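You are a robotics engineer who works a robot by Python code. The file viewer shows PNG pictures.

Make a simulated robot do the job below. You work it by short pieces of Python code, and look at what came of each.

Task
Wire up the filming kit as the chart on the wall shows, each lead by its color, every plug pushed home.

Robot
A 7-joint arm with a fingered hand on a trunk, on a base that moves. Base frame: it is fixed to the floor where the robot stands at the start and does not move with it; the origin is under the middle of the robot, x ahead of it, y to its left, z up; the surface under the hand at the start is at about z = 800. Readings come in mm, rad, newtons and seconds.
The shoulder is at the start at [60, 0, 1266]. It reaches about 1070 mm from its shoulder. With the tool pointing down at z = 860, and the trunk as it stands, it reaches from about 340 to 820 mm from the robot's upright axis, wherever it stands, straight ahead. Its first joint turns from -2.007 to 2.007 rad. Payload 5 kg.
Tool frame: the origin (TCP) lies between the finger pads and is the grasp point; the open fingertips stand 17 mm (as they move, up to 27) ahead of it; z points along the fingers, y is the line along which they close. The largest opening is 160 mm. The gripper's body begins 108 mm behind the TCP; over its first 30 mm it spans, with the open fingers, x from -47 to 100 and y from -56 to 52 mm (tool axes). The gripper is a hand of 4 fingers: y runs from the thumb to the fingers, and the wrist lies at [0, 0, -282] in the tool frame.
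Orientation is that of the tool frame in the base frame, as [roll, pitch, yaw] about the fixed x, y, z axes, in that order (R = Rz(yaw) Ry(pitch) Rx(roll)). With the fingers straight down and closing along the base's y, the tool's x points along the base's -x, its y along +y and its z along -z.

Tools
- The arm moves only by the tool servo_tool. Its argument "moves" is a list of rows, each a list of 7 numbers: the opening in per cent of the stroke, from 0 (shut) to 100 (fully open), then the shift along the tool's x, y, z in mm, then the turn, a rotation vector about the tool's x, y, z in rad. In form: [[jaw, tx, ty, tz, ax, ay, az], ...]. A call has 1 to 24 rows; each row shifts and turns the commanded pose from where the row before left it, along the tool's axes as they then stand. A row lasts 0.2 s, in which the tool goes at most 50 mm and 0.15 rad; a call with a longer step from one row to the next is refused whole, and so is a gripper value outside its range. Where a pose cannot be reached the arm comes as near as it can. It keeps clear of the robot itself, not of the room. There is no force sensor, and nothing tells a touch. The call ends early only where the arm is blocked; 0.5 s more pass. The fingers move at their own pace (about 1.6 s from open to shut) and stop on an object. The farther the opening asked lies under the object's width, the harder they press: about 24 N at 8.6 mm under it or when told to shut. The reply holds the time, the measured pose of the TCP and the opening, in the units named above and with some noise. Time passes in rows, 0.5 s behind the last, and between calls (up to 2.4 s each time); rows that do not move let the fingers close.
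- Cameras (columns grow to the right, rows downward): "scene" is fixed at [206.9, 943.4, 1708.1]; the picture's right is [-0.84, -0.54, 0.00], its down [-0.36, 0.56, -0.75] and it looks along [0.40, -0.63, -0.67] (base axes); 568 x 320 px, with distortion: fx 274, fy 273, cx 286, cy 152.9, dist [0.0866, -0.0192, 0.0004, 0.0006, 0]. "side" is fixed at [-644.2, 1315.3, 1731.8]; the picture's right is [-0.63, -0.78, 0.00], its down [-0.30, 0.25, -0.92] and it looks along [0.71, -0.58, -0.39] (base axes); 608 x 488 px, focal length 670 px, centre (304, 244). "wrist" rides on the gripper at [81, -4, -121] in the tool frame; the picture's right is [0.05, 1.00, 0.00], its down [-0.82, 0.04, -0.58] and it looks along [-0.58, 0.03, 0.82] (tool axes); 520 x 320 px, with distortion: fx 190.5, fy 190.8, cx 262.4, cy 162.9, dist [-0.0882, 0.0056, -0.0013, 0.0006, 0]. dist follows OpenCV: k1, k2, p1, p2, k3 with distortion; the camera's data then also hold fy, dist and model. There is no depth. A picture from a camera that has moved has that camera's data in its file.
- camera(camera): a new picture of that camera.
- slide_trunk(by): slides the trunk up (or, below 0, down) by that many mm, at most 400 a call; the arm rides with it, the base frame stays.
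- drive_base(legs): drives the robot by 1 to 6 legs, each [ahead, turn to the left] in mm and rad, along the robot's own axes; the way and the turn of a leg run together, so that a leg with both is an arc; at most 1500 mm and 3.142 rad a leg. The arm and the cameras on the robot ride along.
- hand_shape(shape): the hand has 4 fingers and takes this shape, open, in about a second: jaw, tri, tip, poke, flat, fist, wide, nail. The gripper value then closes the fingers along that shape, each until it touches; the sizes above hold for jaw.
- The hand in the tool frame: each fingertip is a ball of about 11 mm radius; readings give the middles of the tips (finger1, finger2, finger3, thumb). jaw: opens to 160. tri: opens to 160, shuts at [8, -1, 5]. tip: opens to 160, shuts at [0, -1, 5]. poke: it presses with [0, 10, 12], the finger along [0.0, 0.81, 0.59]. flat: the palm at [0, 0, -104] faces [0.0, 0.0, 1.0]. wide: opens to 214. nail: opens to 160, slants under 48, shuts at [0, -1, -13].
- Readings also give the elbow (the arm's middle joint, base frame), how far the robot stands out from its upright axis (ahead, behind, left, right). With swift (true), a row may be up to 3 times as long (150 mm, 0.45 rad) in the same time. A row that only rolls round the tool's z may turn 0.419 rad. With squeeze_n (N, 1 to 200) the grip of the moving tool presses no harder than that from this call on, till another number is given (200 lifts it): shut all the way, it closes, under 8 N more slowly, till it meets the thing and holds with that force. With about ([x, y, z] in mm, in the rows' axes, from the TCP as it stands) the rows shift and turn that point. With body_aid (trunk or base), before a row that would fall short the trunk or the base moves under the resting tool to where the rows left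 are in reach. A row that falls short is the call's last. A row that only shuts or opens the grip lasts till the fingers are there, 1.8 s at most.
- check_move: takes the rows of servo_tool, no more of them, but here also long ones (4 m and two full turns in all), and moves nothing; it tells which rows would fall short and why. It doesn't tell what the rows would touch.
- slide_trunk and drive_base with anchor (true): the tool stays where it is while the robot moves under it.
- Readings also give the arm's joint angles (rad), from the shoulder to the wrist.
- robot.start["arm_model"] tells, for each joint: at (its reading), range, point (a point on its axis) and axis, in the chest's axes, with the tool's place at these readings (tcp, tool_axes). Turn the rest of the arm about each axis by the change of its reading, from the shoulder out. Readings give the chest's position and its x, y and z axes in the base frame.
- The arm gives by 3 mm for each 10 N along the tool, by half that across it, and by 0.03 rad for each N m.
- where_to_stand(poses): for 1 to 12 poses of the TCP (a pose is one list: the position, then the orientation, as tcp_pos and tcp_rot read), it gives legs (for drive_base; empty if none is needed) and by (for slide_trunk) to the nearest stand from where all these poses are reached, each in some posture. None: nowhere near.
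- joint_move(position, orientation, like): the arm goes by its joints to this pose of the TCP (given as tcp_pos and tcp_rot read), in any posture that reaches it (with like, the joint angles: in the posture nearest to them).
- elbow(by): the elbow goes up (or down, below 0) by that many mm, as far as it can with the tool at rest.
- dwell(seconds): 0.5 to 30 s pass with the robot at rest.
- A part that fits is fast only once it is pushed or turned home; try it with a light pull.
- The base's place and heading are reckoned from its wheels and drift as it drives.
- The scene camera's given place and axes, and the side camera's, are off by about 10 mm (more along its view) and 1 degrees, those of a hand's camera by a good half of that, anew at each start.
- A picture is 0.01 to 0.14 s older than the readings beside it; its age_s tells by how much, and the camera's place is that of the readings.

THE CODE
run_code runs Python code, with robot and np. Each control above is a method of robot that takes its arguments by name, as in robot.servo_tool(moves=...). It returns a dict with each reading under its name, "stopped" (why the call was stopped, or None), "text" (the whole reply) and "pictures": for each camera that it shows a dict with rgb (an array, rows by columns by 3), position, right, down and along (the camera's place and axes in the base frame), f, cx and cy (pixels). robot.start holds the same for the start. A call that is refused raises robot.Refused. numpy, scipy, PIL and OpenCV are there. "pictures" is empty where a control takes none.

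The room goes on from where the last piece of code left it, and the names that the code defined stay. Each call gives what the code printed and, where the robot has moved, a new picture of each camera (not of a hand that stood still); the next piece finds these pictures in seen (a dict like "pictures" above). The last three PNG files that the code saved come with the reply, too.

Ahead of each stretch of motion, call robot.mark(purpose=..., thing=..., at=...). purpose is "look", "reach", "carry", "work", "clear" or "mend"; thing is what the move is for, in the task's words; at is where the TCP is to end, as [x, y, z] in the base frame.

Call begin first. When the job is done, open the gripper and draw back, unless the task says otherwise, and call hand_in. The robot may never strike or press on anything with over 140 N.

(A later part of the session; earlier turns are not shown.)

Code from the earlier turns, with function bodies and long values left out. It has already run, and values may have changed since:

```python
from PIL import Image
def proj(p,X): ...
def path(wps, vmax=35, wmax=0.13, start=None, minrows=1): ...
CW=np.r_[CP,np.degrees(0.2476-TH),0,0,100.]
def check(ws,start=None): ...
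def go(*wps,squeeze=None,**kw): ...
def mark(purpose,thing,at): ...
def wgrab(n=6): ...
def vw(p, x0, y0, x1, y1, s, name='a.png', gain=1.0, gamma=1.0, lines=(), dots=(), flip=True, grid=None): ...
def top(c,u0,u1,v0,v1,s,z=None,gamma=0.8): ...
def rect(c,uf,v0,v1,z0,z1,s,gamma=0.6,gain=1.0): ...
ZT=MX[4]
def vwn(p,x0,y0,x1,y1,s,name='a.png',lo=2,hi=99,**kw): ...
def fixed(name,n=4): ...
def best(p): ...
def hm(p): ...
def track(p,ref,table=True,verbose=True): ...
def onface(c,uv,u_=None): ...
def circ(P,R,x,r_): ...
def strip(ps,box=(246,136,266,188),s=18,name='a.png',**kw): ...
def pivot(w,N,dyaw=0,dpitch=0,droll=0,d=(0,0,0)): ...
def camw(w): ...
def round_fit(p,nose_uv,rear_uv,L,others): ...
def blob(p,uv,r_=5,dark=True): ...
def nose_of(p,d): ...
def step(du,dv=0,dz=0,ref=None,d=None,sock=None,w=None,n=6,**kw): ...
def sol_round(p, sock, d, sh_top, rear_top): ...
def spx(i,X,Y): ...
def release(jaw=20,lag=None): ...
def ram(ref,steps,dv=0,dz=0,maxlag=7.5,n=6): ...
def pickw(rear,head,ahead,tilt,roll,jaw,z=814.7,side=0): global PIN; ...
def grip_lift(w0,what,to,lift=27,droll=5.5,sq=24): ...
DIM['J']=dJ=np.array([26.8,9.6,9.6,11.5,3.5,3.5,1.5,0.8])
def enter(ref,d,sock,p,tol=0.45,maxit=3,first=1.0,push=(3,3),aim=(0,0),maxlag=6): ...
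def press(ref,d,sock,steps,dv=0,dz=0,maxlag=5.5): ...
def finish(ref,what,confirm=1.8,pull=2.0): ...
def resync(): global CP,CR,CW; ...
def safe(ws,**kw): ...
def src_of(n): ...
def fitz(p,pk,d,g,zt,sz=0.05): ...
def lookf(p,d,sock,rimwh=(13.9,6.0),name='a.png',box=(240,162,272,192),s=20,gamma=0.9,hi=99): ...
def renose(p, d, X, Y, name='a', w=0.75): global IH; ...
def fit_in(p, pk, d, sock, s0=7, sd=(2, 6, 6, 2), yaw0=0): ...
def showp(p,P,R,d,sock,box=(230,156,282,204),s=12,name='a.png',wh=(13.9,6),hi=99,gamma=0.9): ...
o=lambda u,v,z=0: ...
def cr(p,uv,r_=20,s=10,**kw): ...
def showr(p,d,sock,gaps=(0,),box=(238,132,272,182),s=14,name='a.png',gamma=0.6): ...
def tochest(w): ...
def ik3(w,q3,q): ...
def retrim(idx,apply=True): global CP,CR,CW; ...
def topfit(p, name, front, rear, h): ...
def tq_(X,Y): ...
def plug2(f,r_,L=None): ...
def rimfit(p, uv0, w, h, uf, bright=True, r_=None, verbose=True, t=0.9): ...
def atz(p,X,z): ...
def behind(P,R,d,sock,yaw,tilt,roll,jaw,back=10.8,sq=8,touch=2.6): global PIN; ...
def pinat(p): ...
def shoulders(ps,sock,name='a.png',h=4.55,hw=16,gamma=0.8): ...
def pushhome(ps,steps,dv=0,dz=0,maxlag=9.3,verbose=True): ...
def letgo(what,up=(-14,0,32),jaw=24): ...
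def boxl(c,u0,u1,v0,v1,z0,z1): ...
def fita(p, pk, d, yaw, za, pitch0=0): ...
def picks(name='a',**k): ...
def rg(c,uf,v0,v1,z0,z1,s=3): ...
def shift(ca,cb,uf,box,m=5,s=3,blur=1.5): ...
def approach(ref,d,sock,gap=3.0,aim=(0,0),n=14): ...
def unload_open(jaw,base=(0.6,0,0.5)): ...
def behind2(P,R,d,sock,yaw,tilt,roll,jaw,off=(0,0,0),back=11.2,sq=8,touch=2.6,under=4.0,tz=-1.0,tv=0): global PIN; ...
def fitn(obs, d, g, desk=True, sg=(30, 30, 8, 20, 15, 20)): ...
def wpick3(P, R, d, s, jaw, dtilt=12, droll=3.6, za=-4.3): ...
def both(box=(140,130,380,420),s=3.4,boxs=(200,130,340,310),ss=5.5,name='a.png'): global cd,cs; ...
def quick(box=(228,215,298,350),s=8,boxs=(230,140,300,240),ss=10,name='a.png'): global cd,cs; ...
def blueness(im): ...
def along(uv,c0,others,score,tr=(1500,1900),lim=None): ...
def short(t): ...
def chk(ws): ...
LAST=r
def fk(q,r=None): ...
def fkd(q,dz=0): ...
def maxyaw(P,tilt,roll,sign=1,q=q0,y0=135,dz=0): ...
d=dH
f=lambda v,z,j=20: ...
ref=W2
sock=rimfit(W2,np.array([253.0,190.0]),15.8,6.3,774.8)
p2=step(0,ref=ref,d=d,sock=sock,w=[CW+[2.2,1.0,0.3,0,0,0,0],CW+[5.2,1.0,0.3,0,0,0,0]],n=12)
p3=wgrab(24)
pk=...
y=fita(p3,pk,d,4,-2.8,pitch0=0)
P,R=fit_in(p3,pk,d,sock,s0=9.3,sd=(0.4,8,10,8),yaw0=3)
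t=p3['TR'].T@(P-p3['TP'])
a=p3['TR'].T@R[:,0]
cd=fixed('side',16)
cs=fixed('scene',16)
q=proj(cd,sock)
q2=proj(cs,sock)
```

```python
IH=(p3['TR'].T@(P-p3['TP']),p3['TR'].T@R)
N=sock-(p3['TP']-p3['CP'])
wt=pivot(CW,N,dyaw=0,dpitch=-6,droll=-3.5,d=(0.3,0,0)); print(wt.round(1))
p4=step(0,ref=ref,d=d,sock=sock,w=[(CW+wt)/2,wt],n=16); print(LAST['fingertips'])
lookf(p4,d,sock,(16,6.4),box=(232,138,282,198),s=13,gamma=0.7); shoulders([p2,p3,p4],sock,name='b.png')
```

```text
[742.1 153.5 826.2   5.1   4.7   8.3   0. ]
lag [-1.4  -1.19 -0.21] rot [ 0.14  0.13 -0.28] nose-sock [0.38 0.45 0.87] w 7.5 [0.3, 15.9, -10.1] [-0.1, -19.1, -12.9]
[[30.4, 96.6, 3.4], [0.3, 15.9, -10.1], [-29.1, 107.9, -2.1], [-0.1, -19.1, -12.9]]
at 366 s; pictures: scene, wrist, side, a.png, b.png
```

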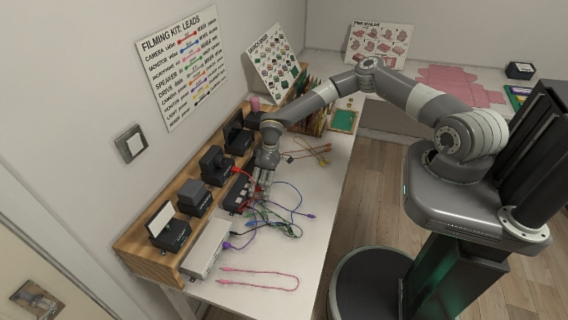

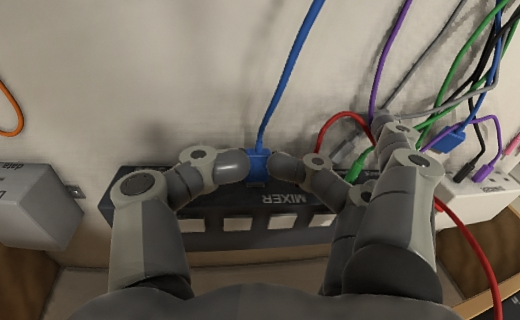

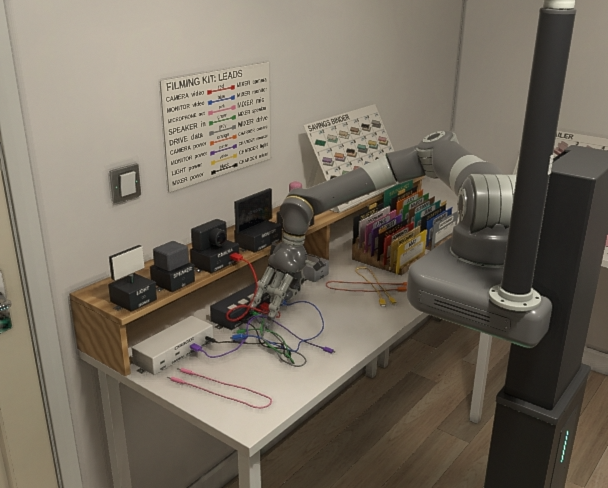

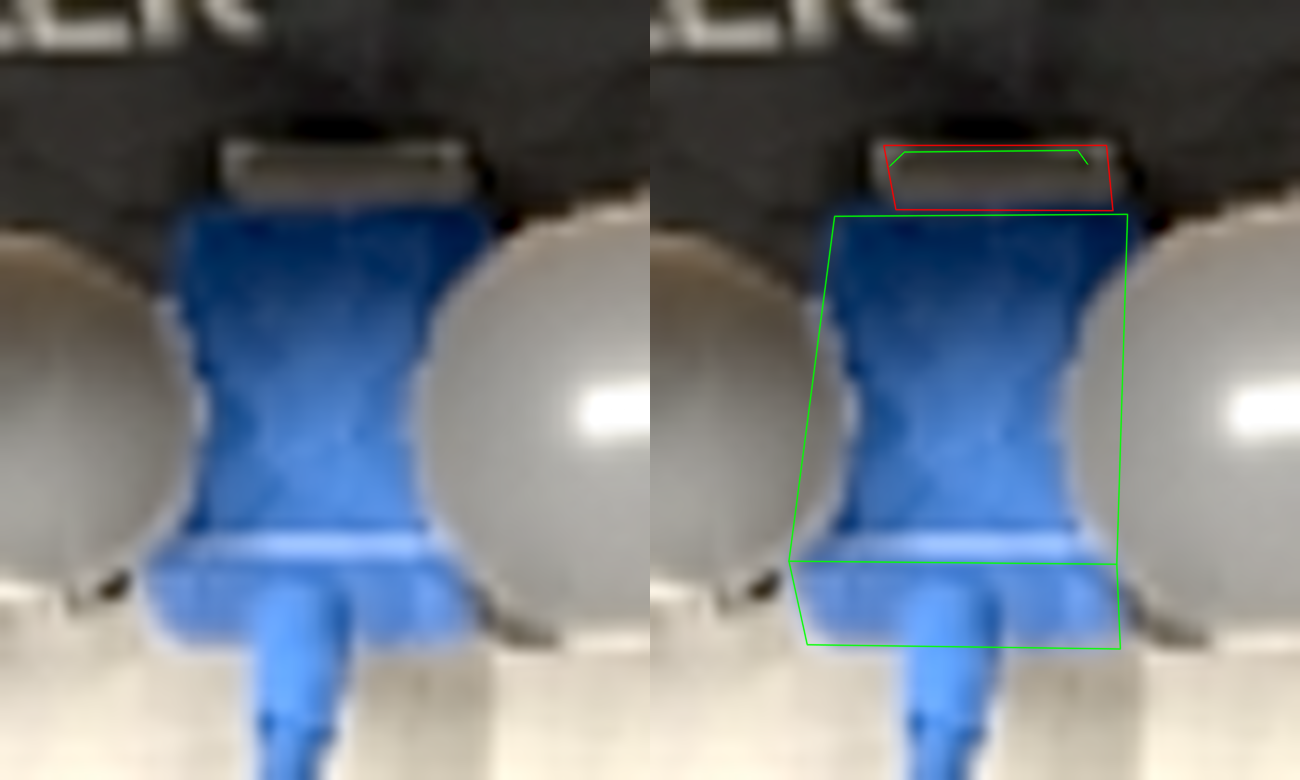

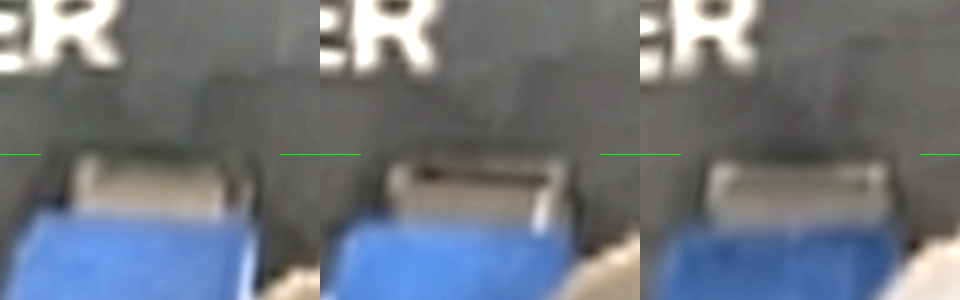

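```python
p5=step(3.0,0,-0.3,ref,d,sock,n=4)
strip([p4,p5],box=(232,138,282,198),s=13,hi=99,gamma=0.7); shoulders([p4,p5],sock,name='b.png')
```

```text
lag [-4.32 -1.38  0.07] rot [ 0.03  0.2  -0.26] nose-sock [0.46 0.27 0.82] w 7.7 [0.3, 15.9, -10.1] [-0.1, -19.1, -12.9]
at 366 s; pictures: scene, wrist, side, a.png, b.png
```

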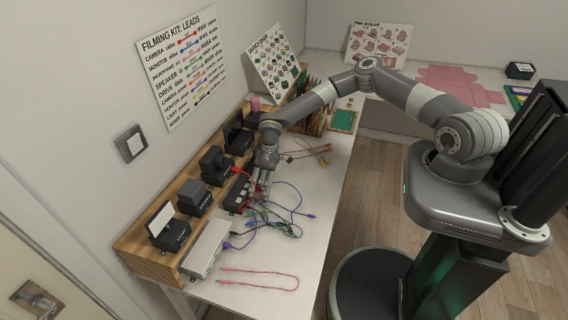

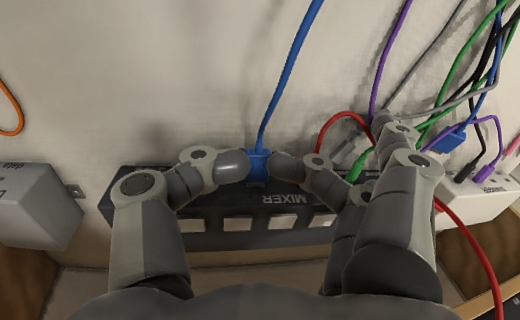

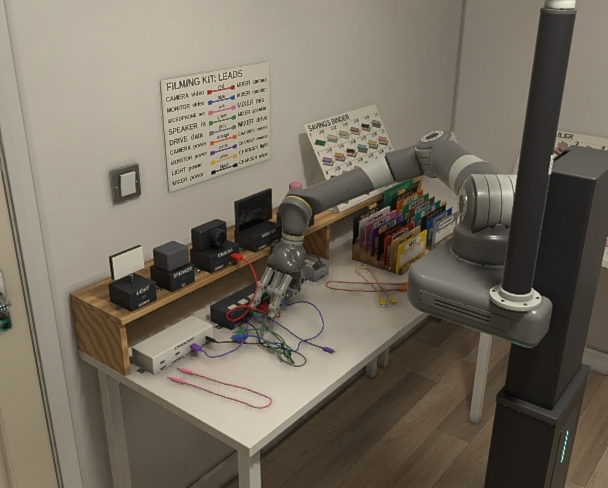

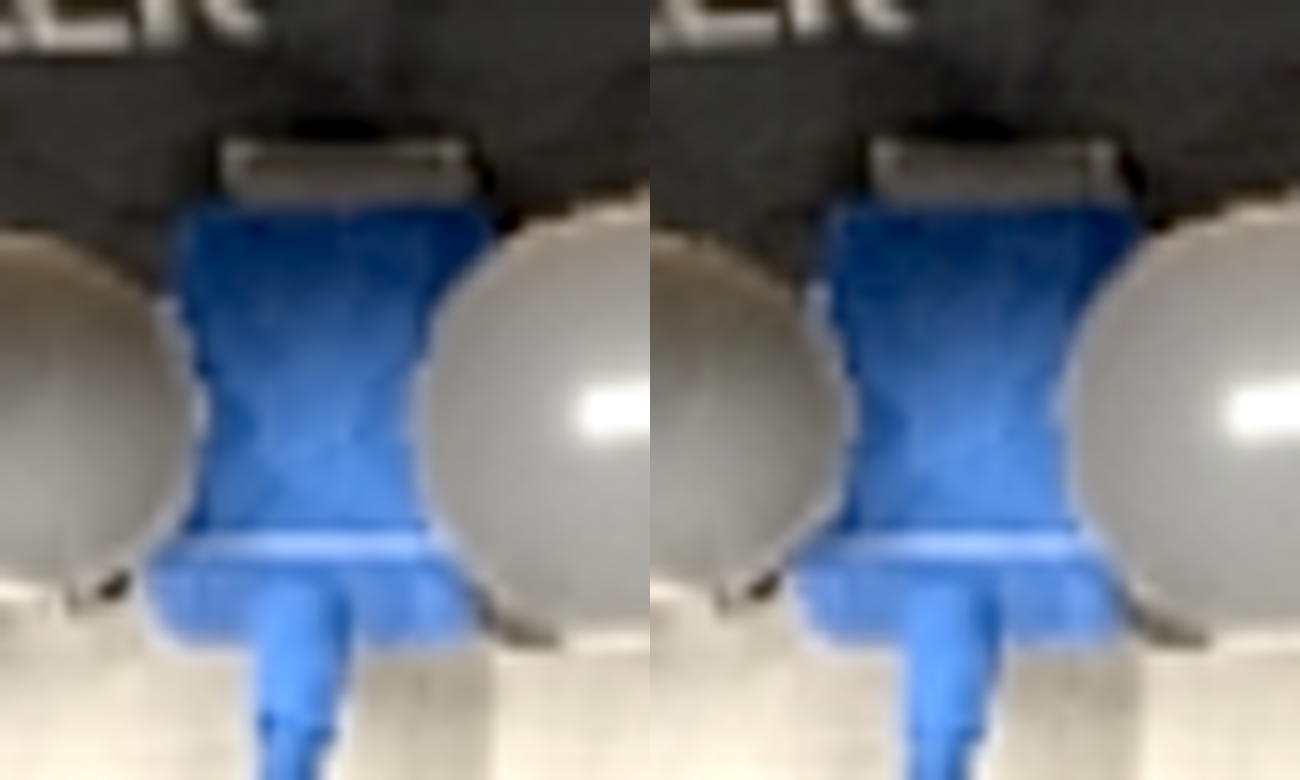

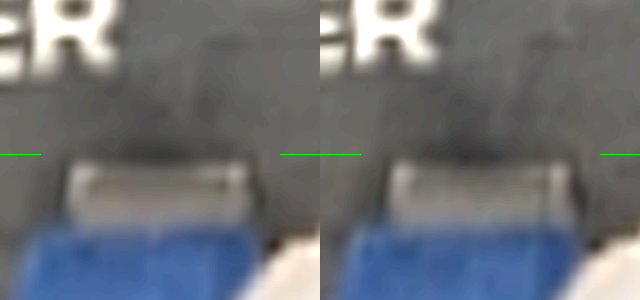

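```python
p6=step(2.0,0.5,0,ref,d,sock,n=4)
strip([p5,p6],box=(232,138,282,198),s=13,hi=99,gamma=0.7); shoulders([p5,p6],sock,name='b.png')
```

```text
lag [-5.09 -1.9  -0.23] rot [-0.07  0.22 -0.33] nose-sock [1.68 0.2  0.5 ] w 7.8 [0.3, 15.9, -10.1] [-0.1, -19.1, -12.9]
at 367 s; pictures: scene, wrist, side, a.png, b.png
```

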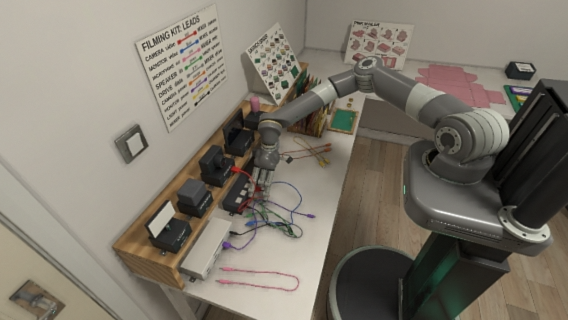

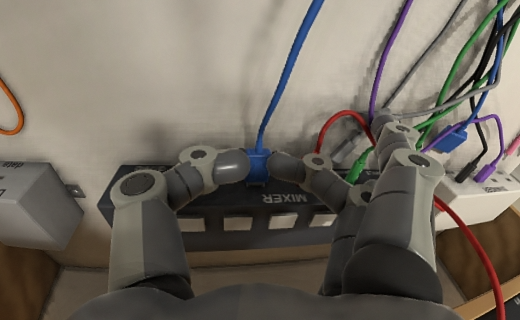

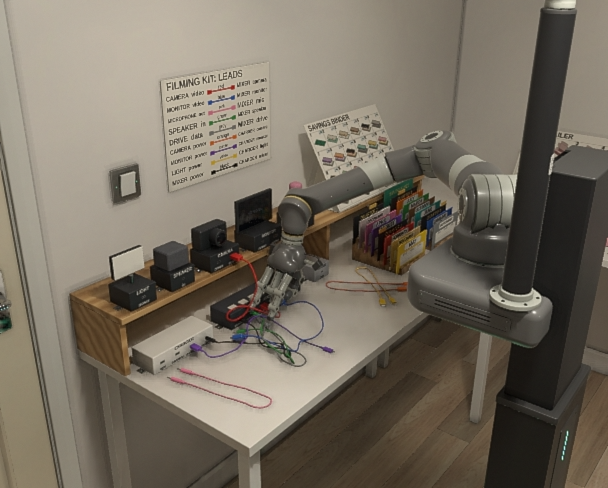

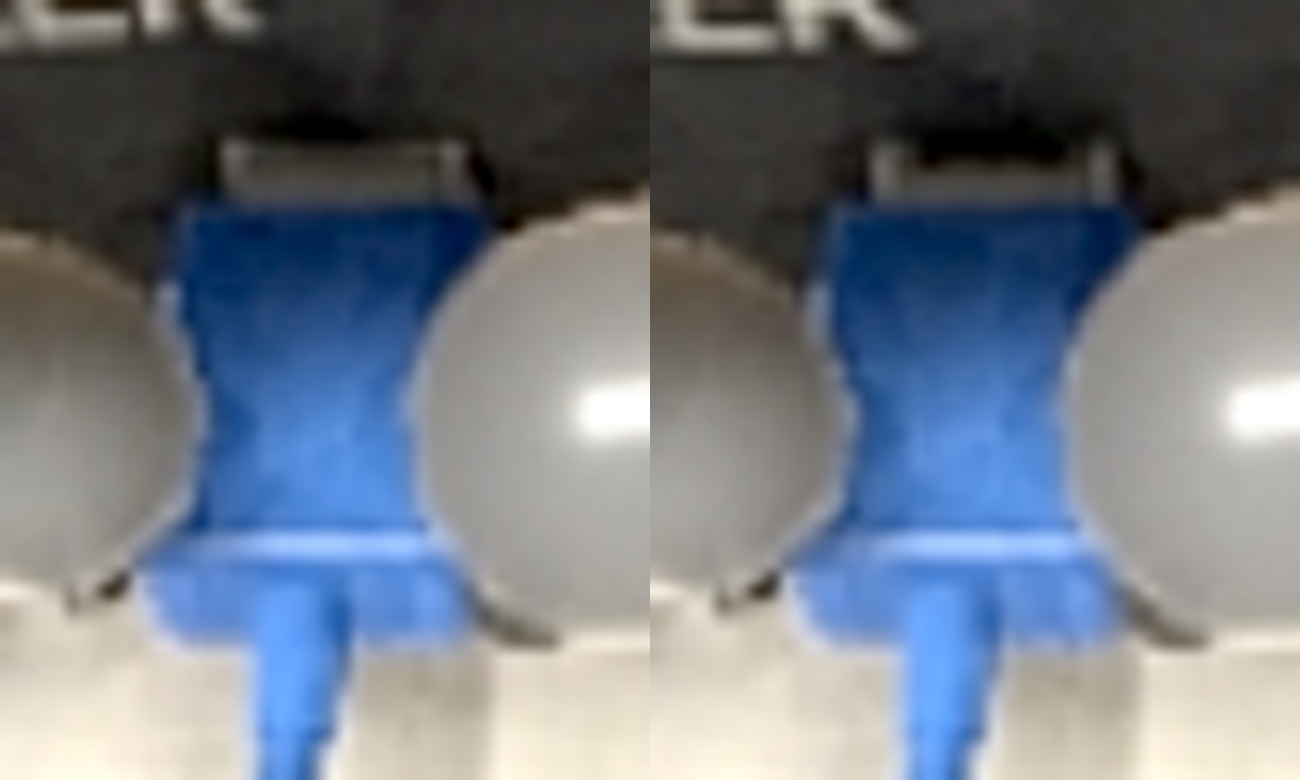

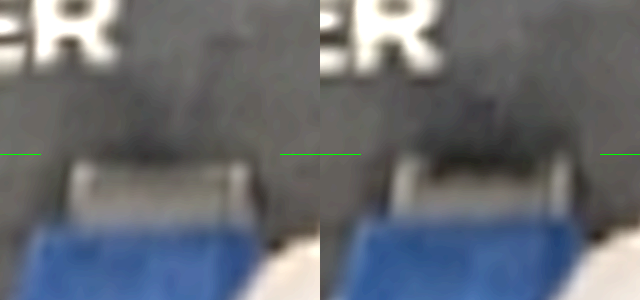

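```python
p7=unload_open(29,base=(-0.4,-0.9,-0.5))
vwn(p7,228,136,284,200,14,'a.png',gamma=0.8)
```

```text
track [ 0.1  -0.11 -0.91] [-0.04 -0.07 -0.03] sd [0.09 0.08 0.09] n 18 6 res 0.09
at 368 s; pictures: scene, wrist, side, a.png
```

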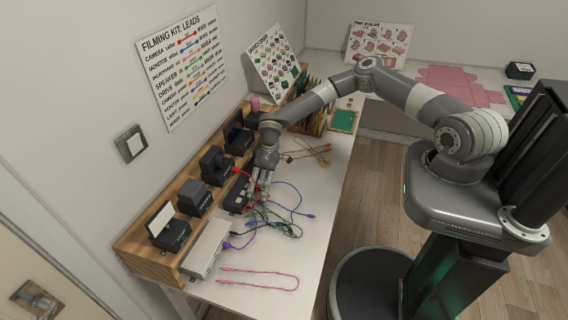

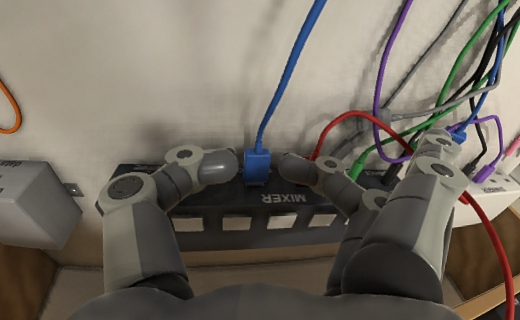

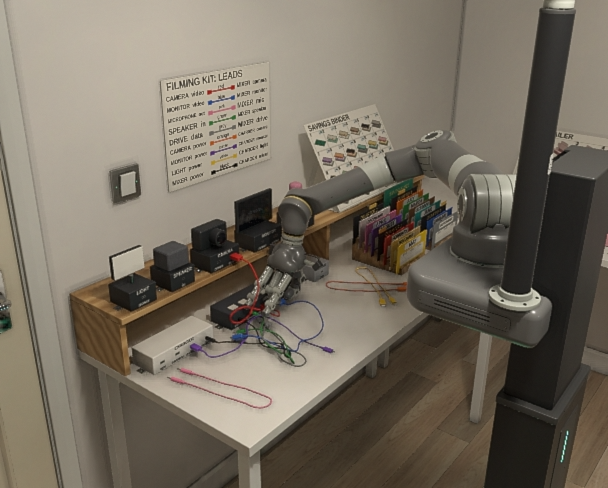

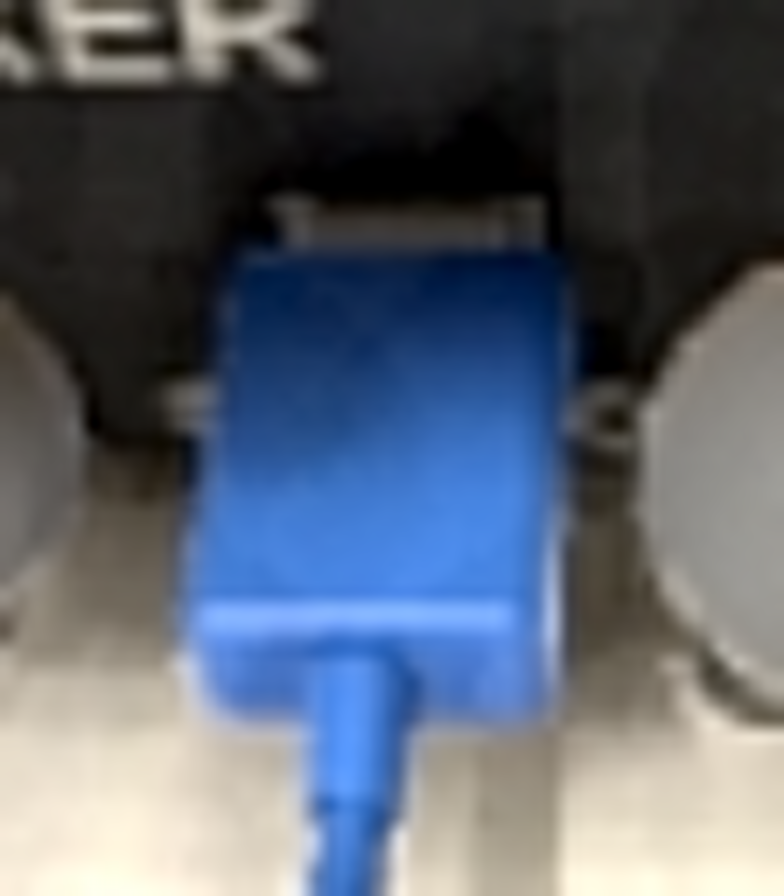

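```python
P,R=fit_in(p7,picks(flt=(228,256),frt=(572,254),rlt=(180,618),rrt=(548,620),rlb=(203,720),rrb=(555,722)),d,sock,s0=6.5,yaw0=1)
p8=behind2(P,R,d,sock,3.5,9,11,29,off=(0,-0.2,-0.7),back=11.4,tz=-0.8)
vwn(p8,222,130,290,210,11,'a.png',gamma=0.8); shoulders([p7,p8],sock,name='b.png')
```

```text
gap 7.3 yaw 3.1 pitch -0.1 roll 1.1 [-0.12  0.15  0.9 ] cost 6.6 rear [738.6 150.4 824.3]
track [-1.59 -1.05 -0.42] [ 0.02  0.13 -0.18] sd [0.09 0.08 0.08] n 18 27 res 0.08
pin [728.18 151.64 823.57] lag [-1.6 -1.  -0.4] [[ 30.3 103.5   1.2]
 [  0.1   7.4 -10.8]
 [-30.1 104.7  -0.2]
 [ -0.6 -13.8 -14.4]]
at 372 s; pictures: scene, wrist, side, a.png, b.png
```

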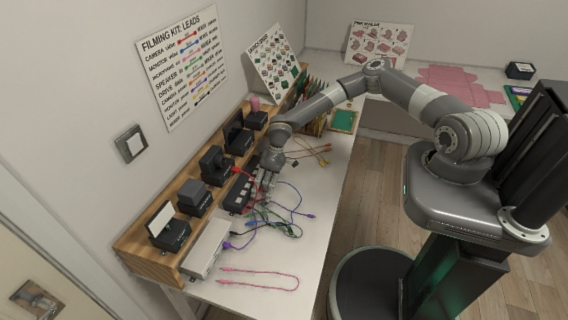

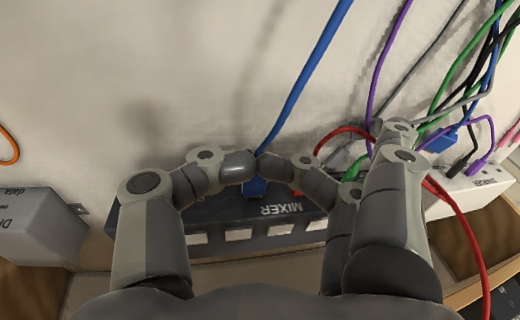

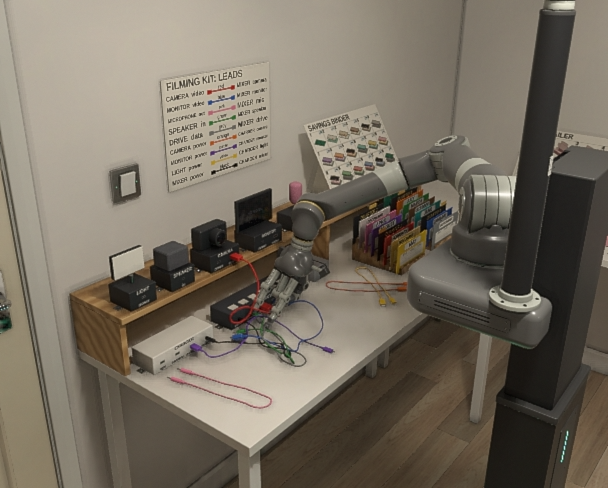

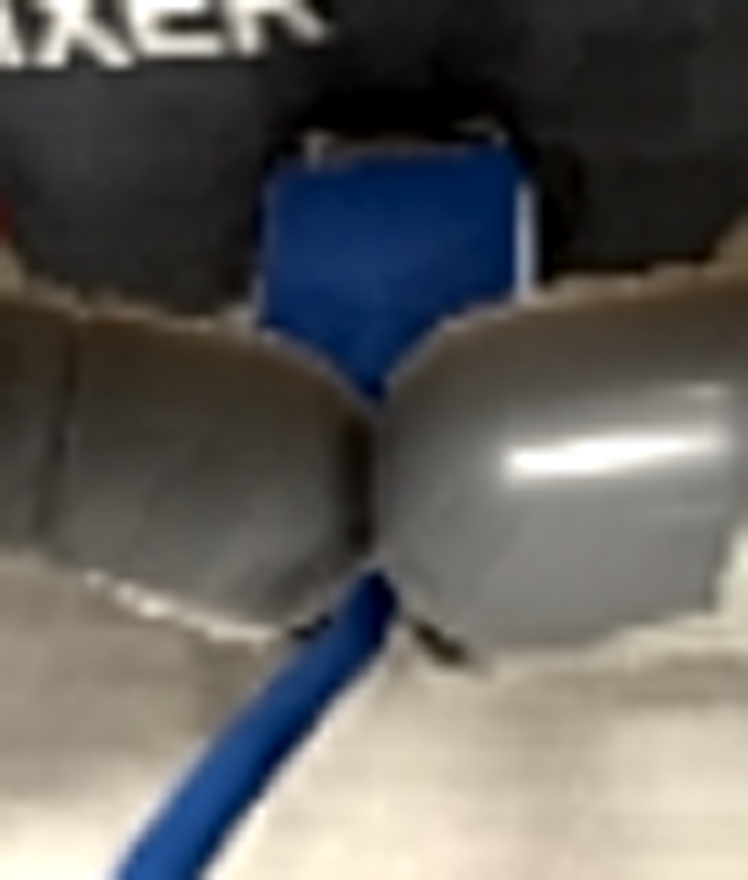

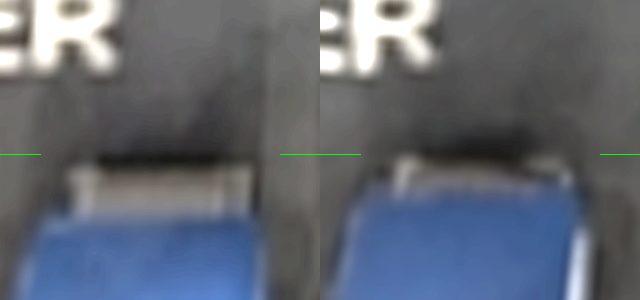

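```python
ps=[p8]
pushhome(ps,[6,4.5,2],dv=0.7,dz=0.4,maxlag=6.8)
shoulders(ps,sock,name='b.png')
```

```text
pin [732.43 151.8  823.61] lag [-3.3 -1.6 -0.8] raw [-2.8 -1.6 -0.9] rot [ 0.02  0.16 -0.25]
pin [734.79 152.92 823.88] lag [-5.5 -0.5 -0.5] raw [-5.5 -1.8 -1. ] rot [ 0.06  0.26 -0.41]
pin [735.13 153.45 823.82] lag [-7.1  0.1 -0.6] raw [-7.2 -1.4 -1. ] rot [ 0.01  0.34 -0.52]
at 374 s; pictures: scene, wrist, side, b.png
```

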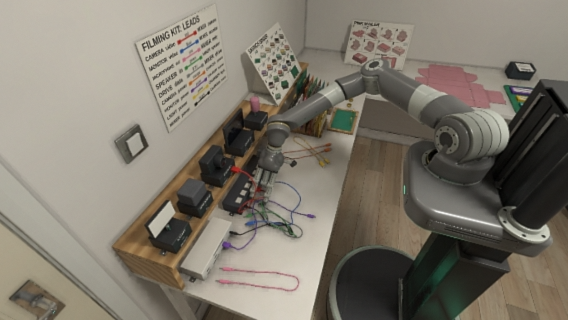

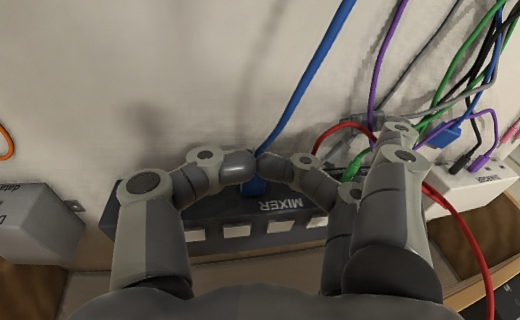

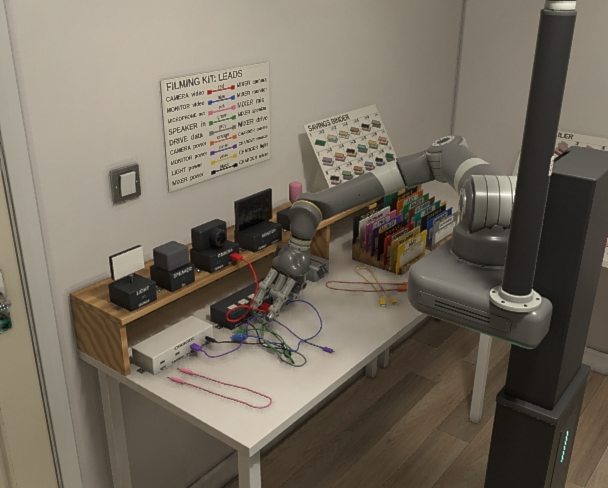

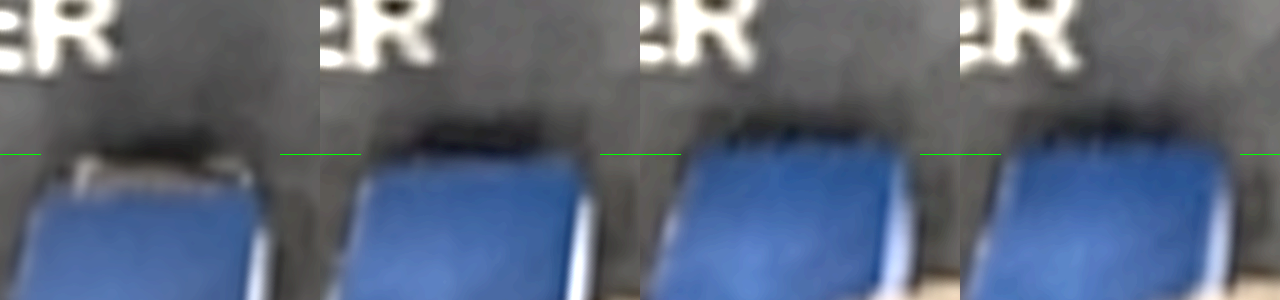

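```python
wup=letgo('blue lead plug in MIXER monitor',up=(-14,0,45),jaw=24)
p9=wgrab(12); track(p9,ref); shoulders([ps[-1],p9],sock,name='b.png')
c=best(p9); print('mic',onface(c,proj(c,[774.8,104.5,824.5]),774.8)); 
Image.fromarray(rect(c,774.8,20,215,800,855,6,gamma=0.6)).save('c.png')
cs=fixed('scene',8); Image.fromarray(top(cs,640,780,480,620,7,z=ZT+4.8)).save('a.png')
```

```text
track [ 0.55 -0.43  0.88] [-0.   -0.1  -0.06] sd [0.09 0.08 0.08] n 22 24 res 0.08
mic [775.055 104.461 824.309]
at 376 s; pictures: scene, wrist, side, b.png, c.png, a.png
```

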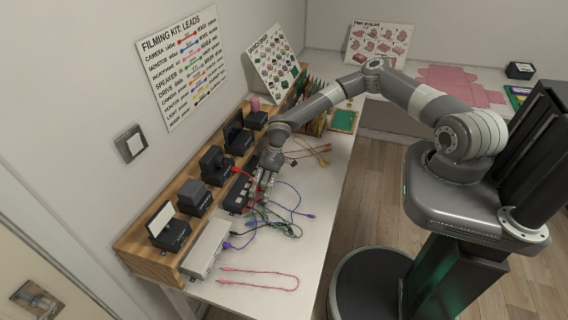

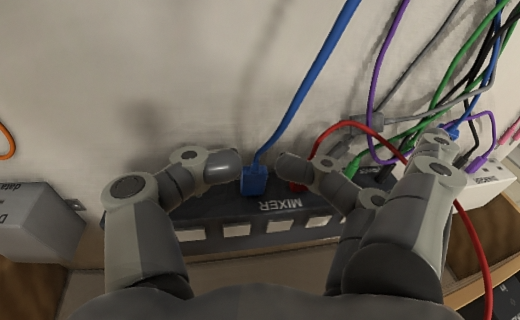

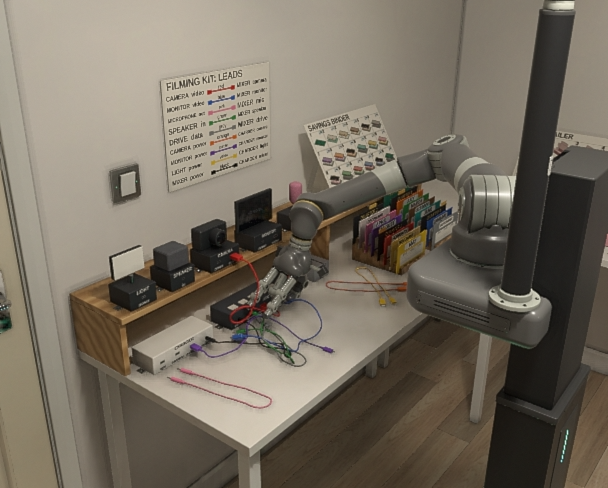

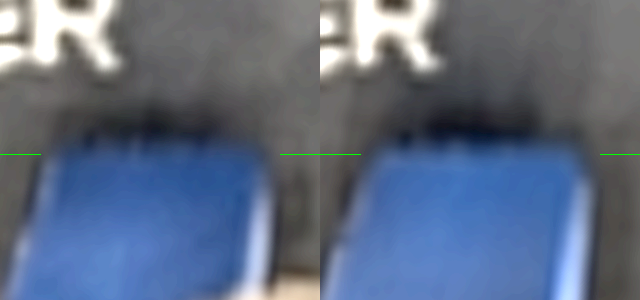

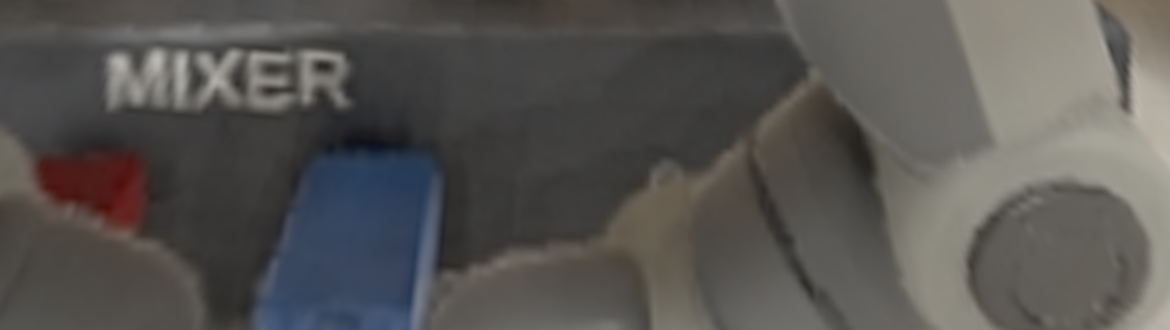

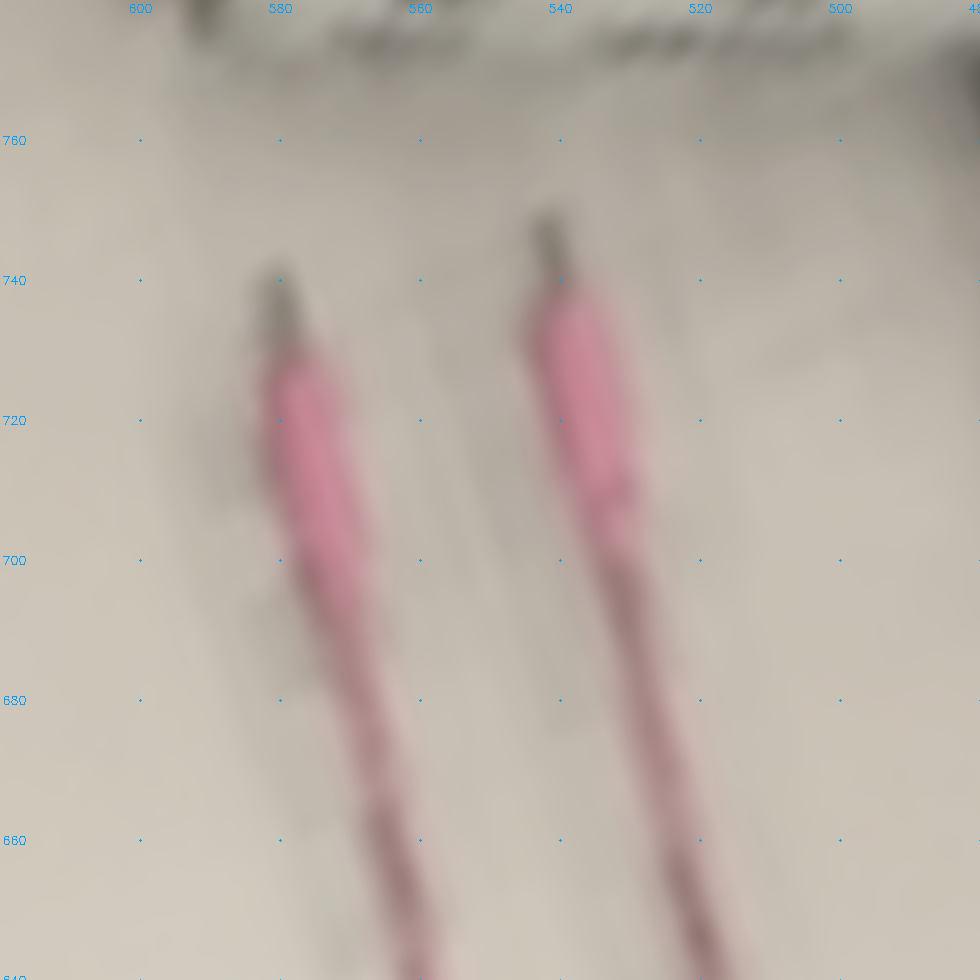

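```python
d=dJ
wh=pickw([711.5,534.5],10,6.5,12,6,19,z=814.9+30)
ws=path([np.r_[712,154,868,3.5,9,11,15],np.r_[640,185,975,4,8,8,14],np.r_[620,400,985,8,10,6,12],np.r_[685,527,885,10,12,6,12],wh],vmax=42); print(len(ws),short(check(ws)))
mark('reach','pink lead plug',[718,535,803])
r=safe(ws); K15=wgrab(12); c=best(K15)
Image.fromarray(top(c,680,770,500,600,10,z=ZT+4.8)).save('a.png')
```

```text
17 ok
t 379.6 cmd [719.7 539.5 832.8  10.   12.    6.   11.9] err [0.1 1.1 0. ] [-0.21  0.1   0.03] w 20.4 q [ 0.22  1.58  1.18  1.51 -2.04  1.17 -0.67] tips [-0.3, 20.6, -12.0] [0.3, -22.3, -13.6]
at 380 s; pictures: scene, wrist, side, a.png
```

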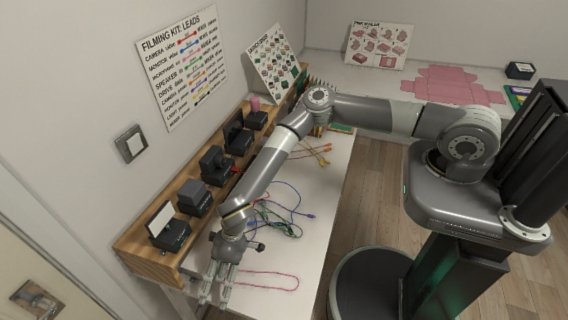

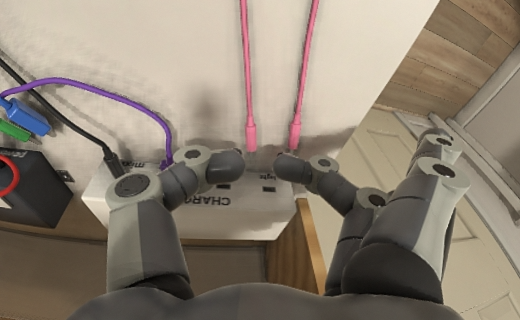

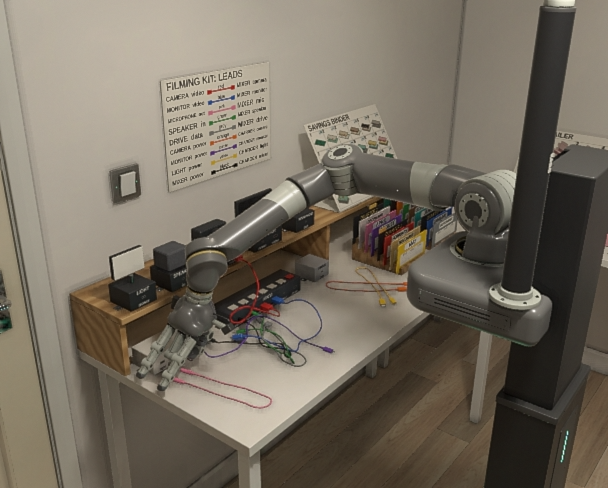

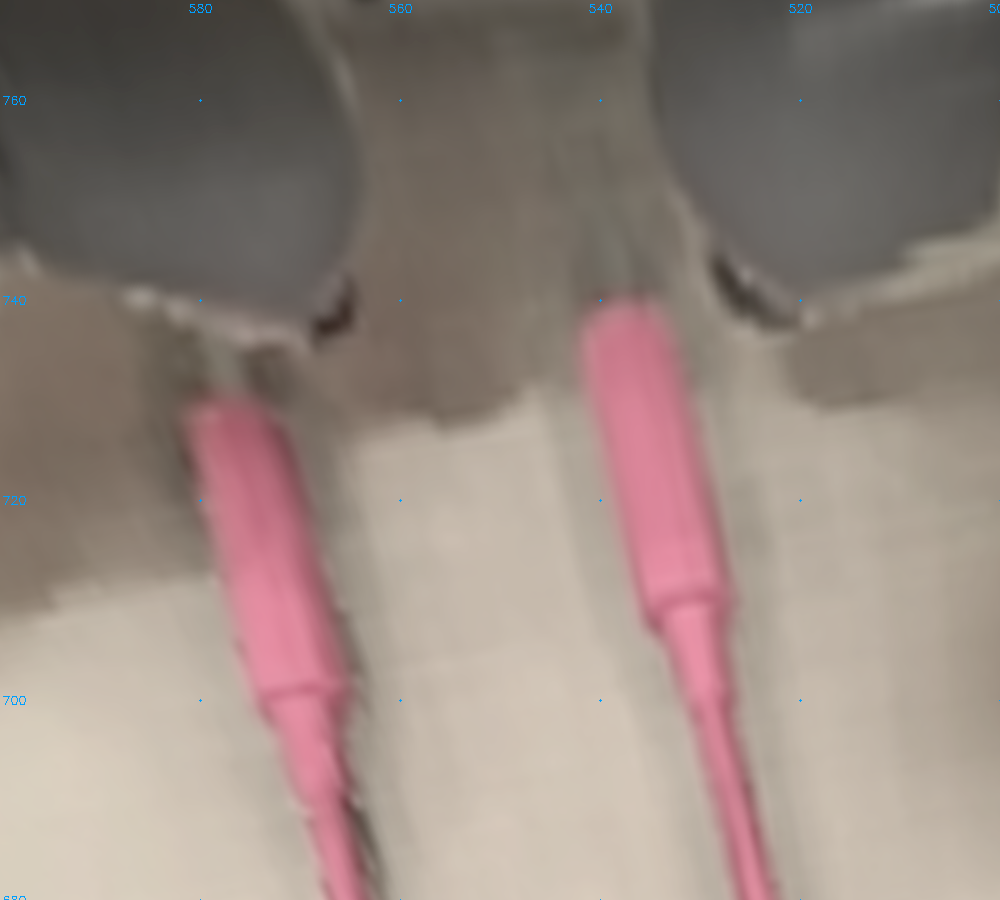

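```python
w0=pickw([708.7,531.4],12,6.5,12,5,19,z=814.9); print(w0.round(1))
go(w0,vmax=12)
K16=wgrab(4); a=vw(K16,215,120,305,200,7,None,gamma=0.8)
r=grip_lift(w0,'pink lead plug to MIXER mic',[750,104,825],lift=27,droll=3); print(r['fingertips'])
K17=wgrab(4); Image.fromarray(np.hstack([a,vw(K17,215,120,305,200,7,None,gamma=0.8)])).save('a.png')
```

```text
[716.8 536.5 802.7  12.   12.    5.   11.9]
t 380.8 cmd [716.8 536.5 802.7  12.   12.    5.   11.9] err [-0.3  0.1  1.5] [-0.12 -0.16 -0.11] w 20.4 q [ 0.22  1.58  1.14  1.51 -2.05  1.14 -0.68] tips [-0.3, 20.6, -12.0] [0.3, -22.3, -13.6]
t 382.5 cmd [716.8 536.5 802.7  12.   12.    5.    0. ] err [-0.1  0.   1.4] [ 0.01 -0.25 -0.14] w 0.3 q [ 0.22  1.58  1.14  1.51 -2.05  1.14 -0.68] tips [-0.5, 10.2, -11.5] [0.1, -16.0, -13.9]
t 383.8 cmd [716.8 536.5 829.7  12.   12.    8.    0. ] err [ 1.6 -0.8  1.6] [-0.04  0.19 -0.07] w 0.2 q [ 0.27  1.58  1.19  1.54 -2.03  1.14 -0.71] tips [0.1, 9.0, -11.3] [0.2, -15.9, -12.0]
[[29.8, 95.9, 3.4], [0.1, 9.0, -11.3], [-29.7, 95.5, 3.8], [0.2, -15.9, -12.0]]
at 384 s; pictures: scene, wrist, side, a.png
```

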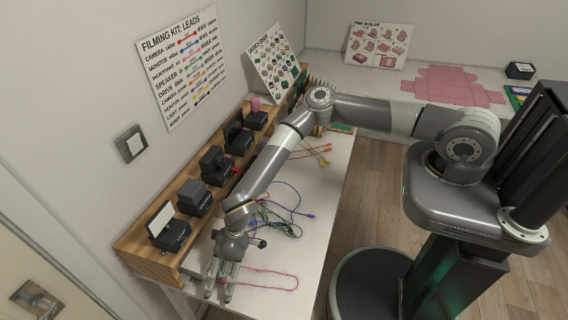

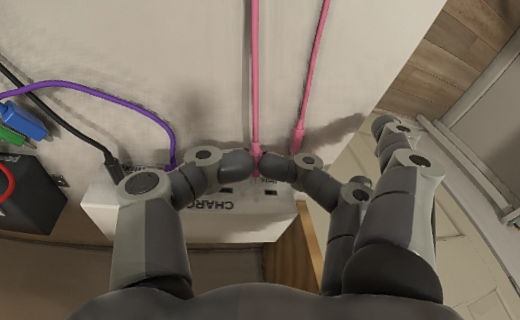

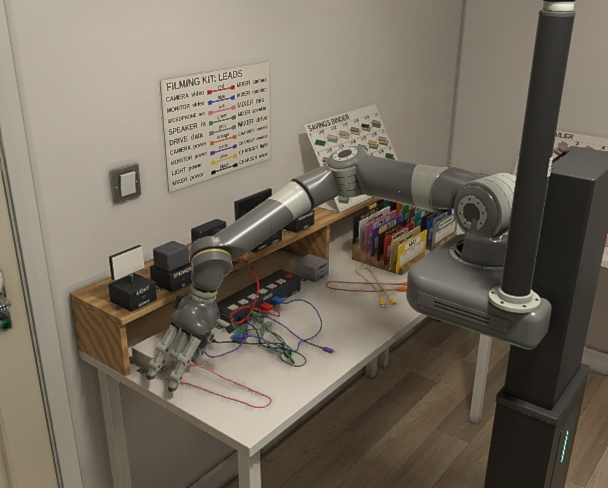

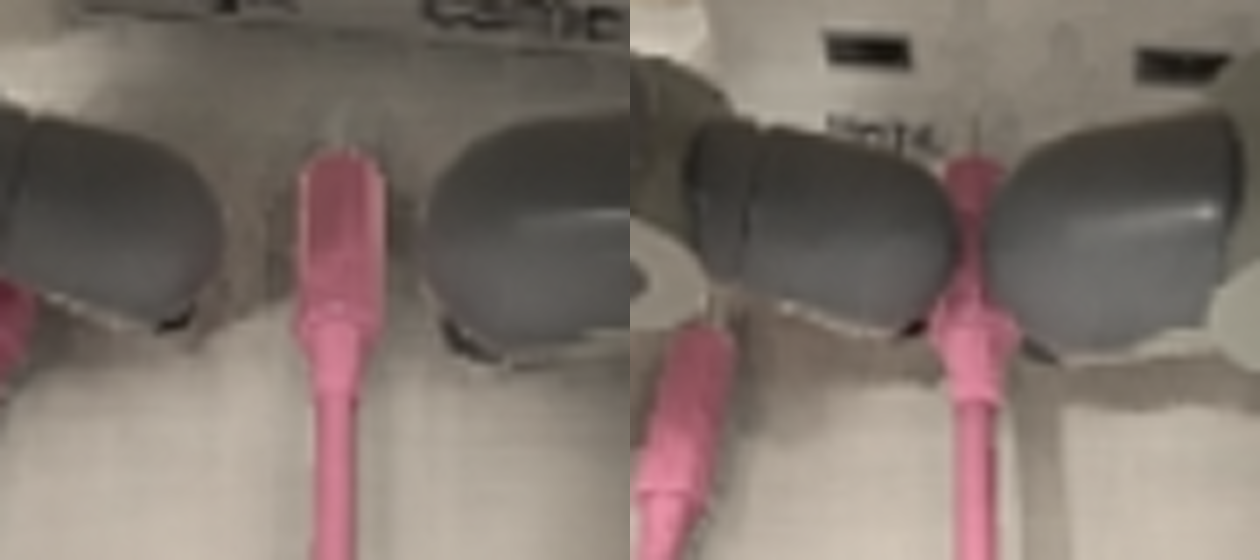

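```python
wps=[np.r_[690,530,930,12,14,6,0],np.r_[610,505,1200,14,14,4,0],np.r_[560,420,1345,18,14,4,0],np.r_[530,150,1365,28,14,4,0],np.r_[520,-80,1330,35,14,4,0]]
ws=path(wps,vmax=42); print(len(ws),check(ws)[:400])
```

```text
27 every row is in reach
fingertips at the last pose, as now bent (base frame): [[435.0, 83.0, 1326.0], [518.0, 43.0, 1341.0], [474.0, 126.0, 1340.0], [536.0, 27.0, 1341.0]]
at 384 s; pictures: scene, wrist, side
```

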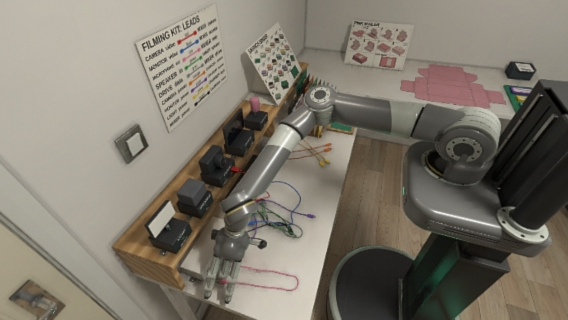

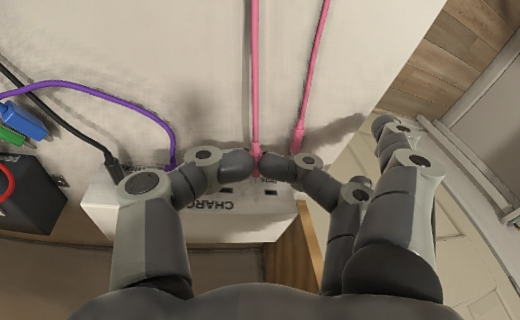

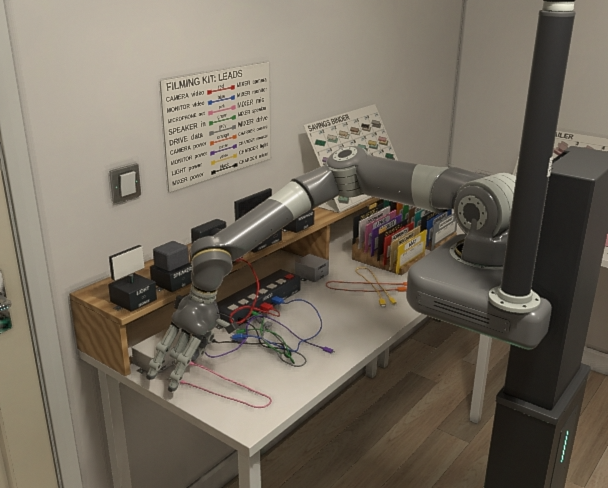

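```python
ws=path(wps,vmax=47.5); print(len(ws))
r=safe(ws); cd=fixed('side',1); cs=fixed('scene',1)
Image.fromarray(np.hstack([vw(cd,280,90,460,360,4,None,flip=False,gamma=0.75),vw(cs,260,40,400,220,6,None,flip=False,gamma=0.75)])).save('a.png')
```

```text
24
t 389.1 cmd [ 520.  -80. 1330.   35.   14.    4.    0.] err [-1.3 -1.  -0. ] [ 0.21 -0.15  0.03] w 0.2 q [ 1.8   1.14  2.03  1.68 -1.64  2.18 -2.79] tips [-0.4, 10.3, -10.0] [0.1, -14.1, -12.5]
at 389 s; pictures: scene, wrist, side, a.png
```

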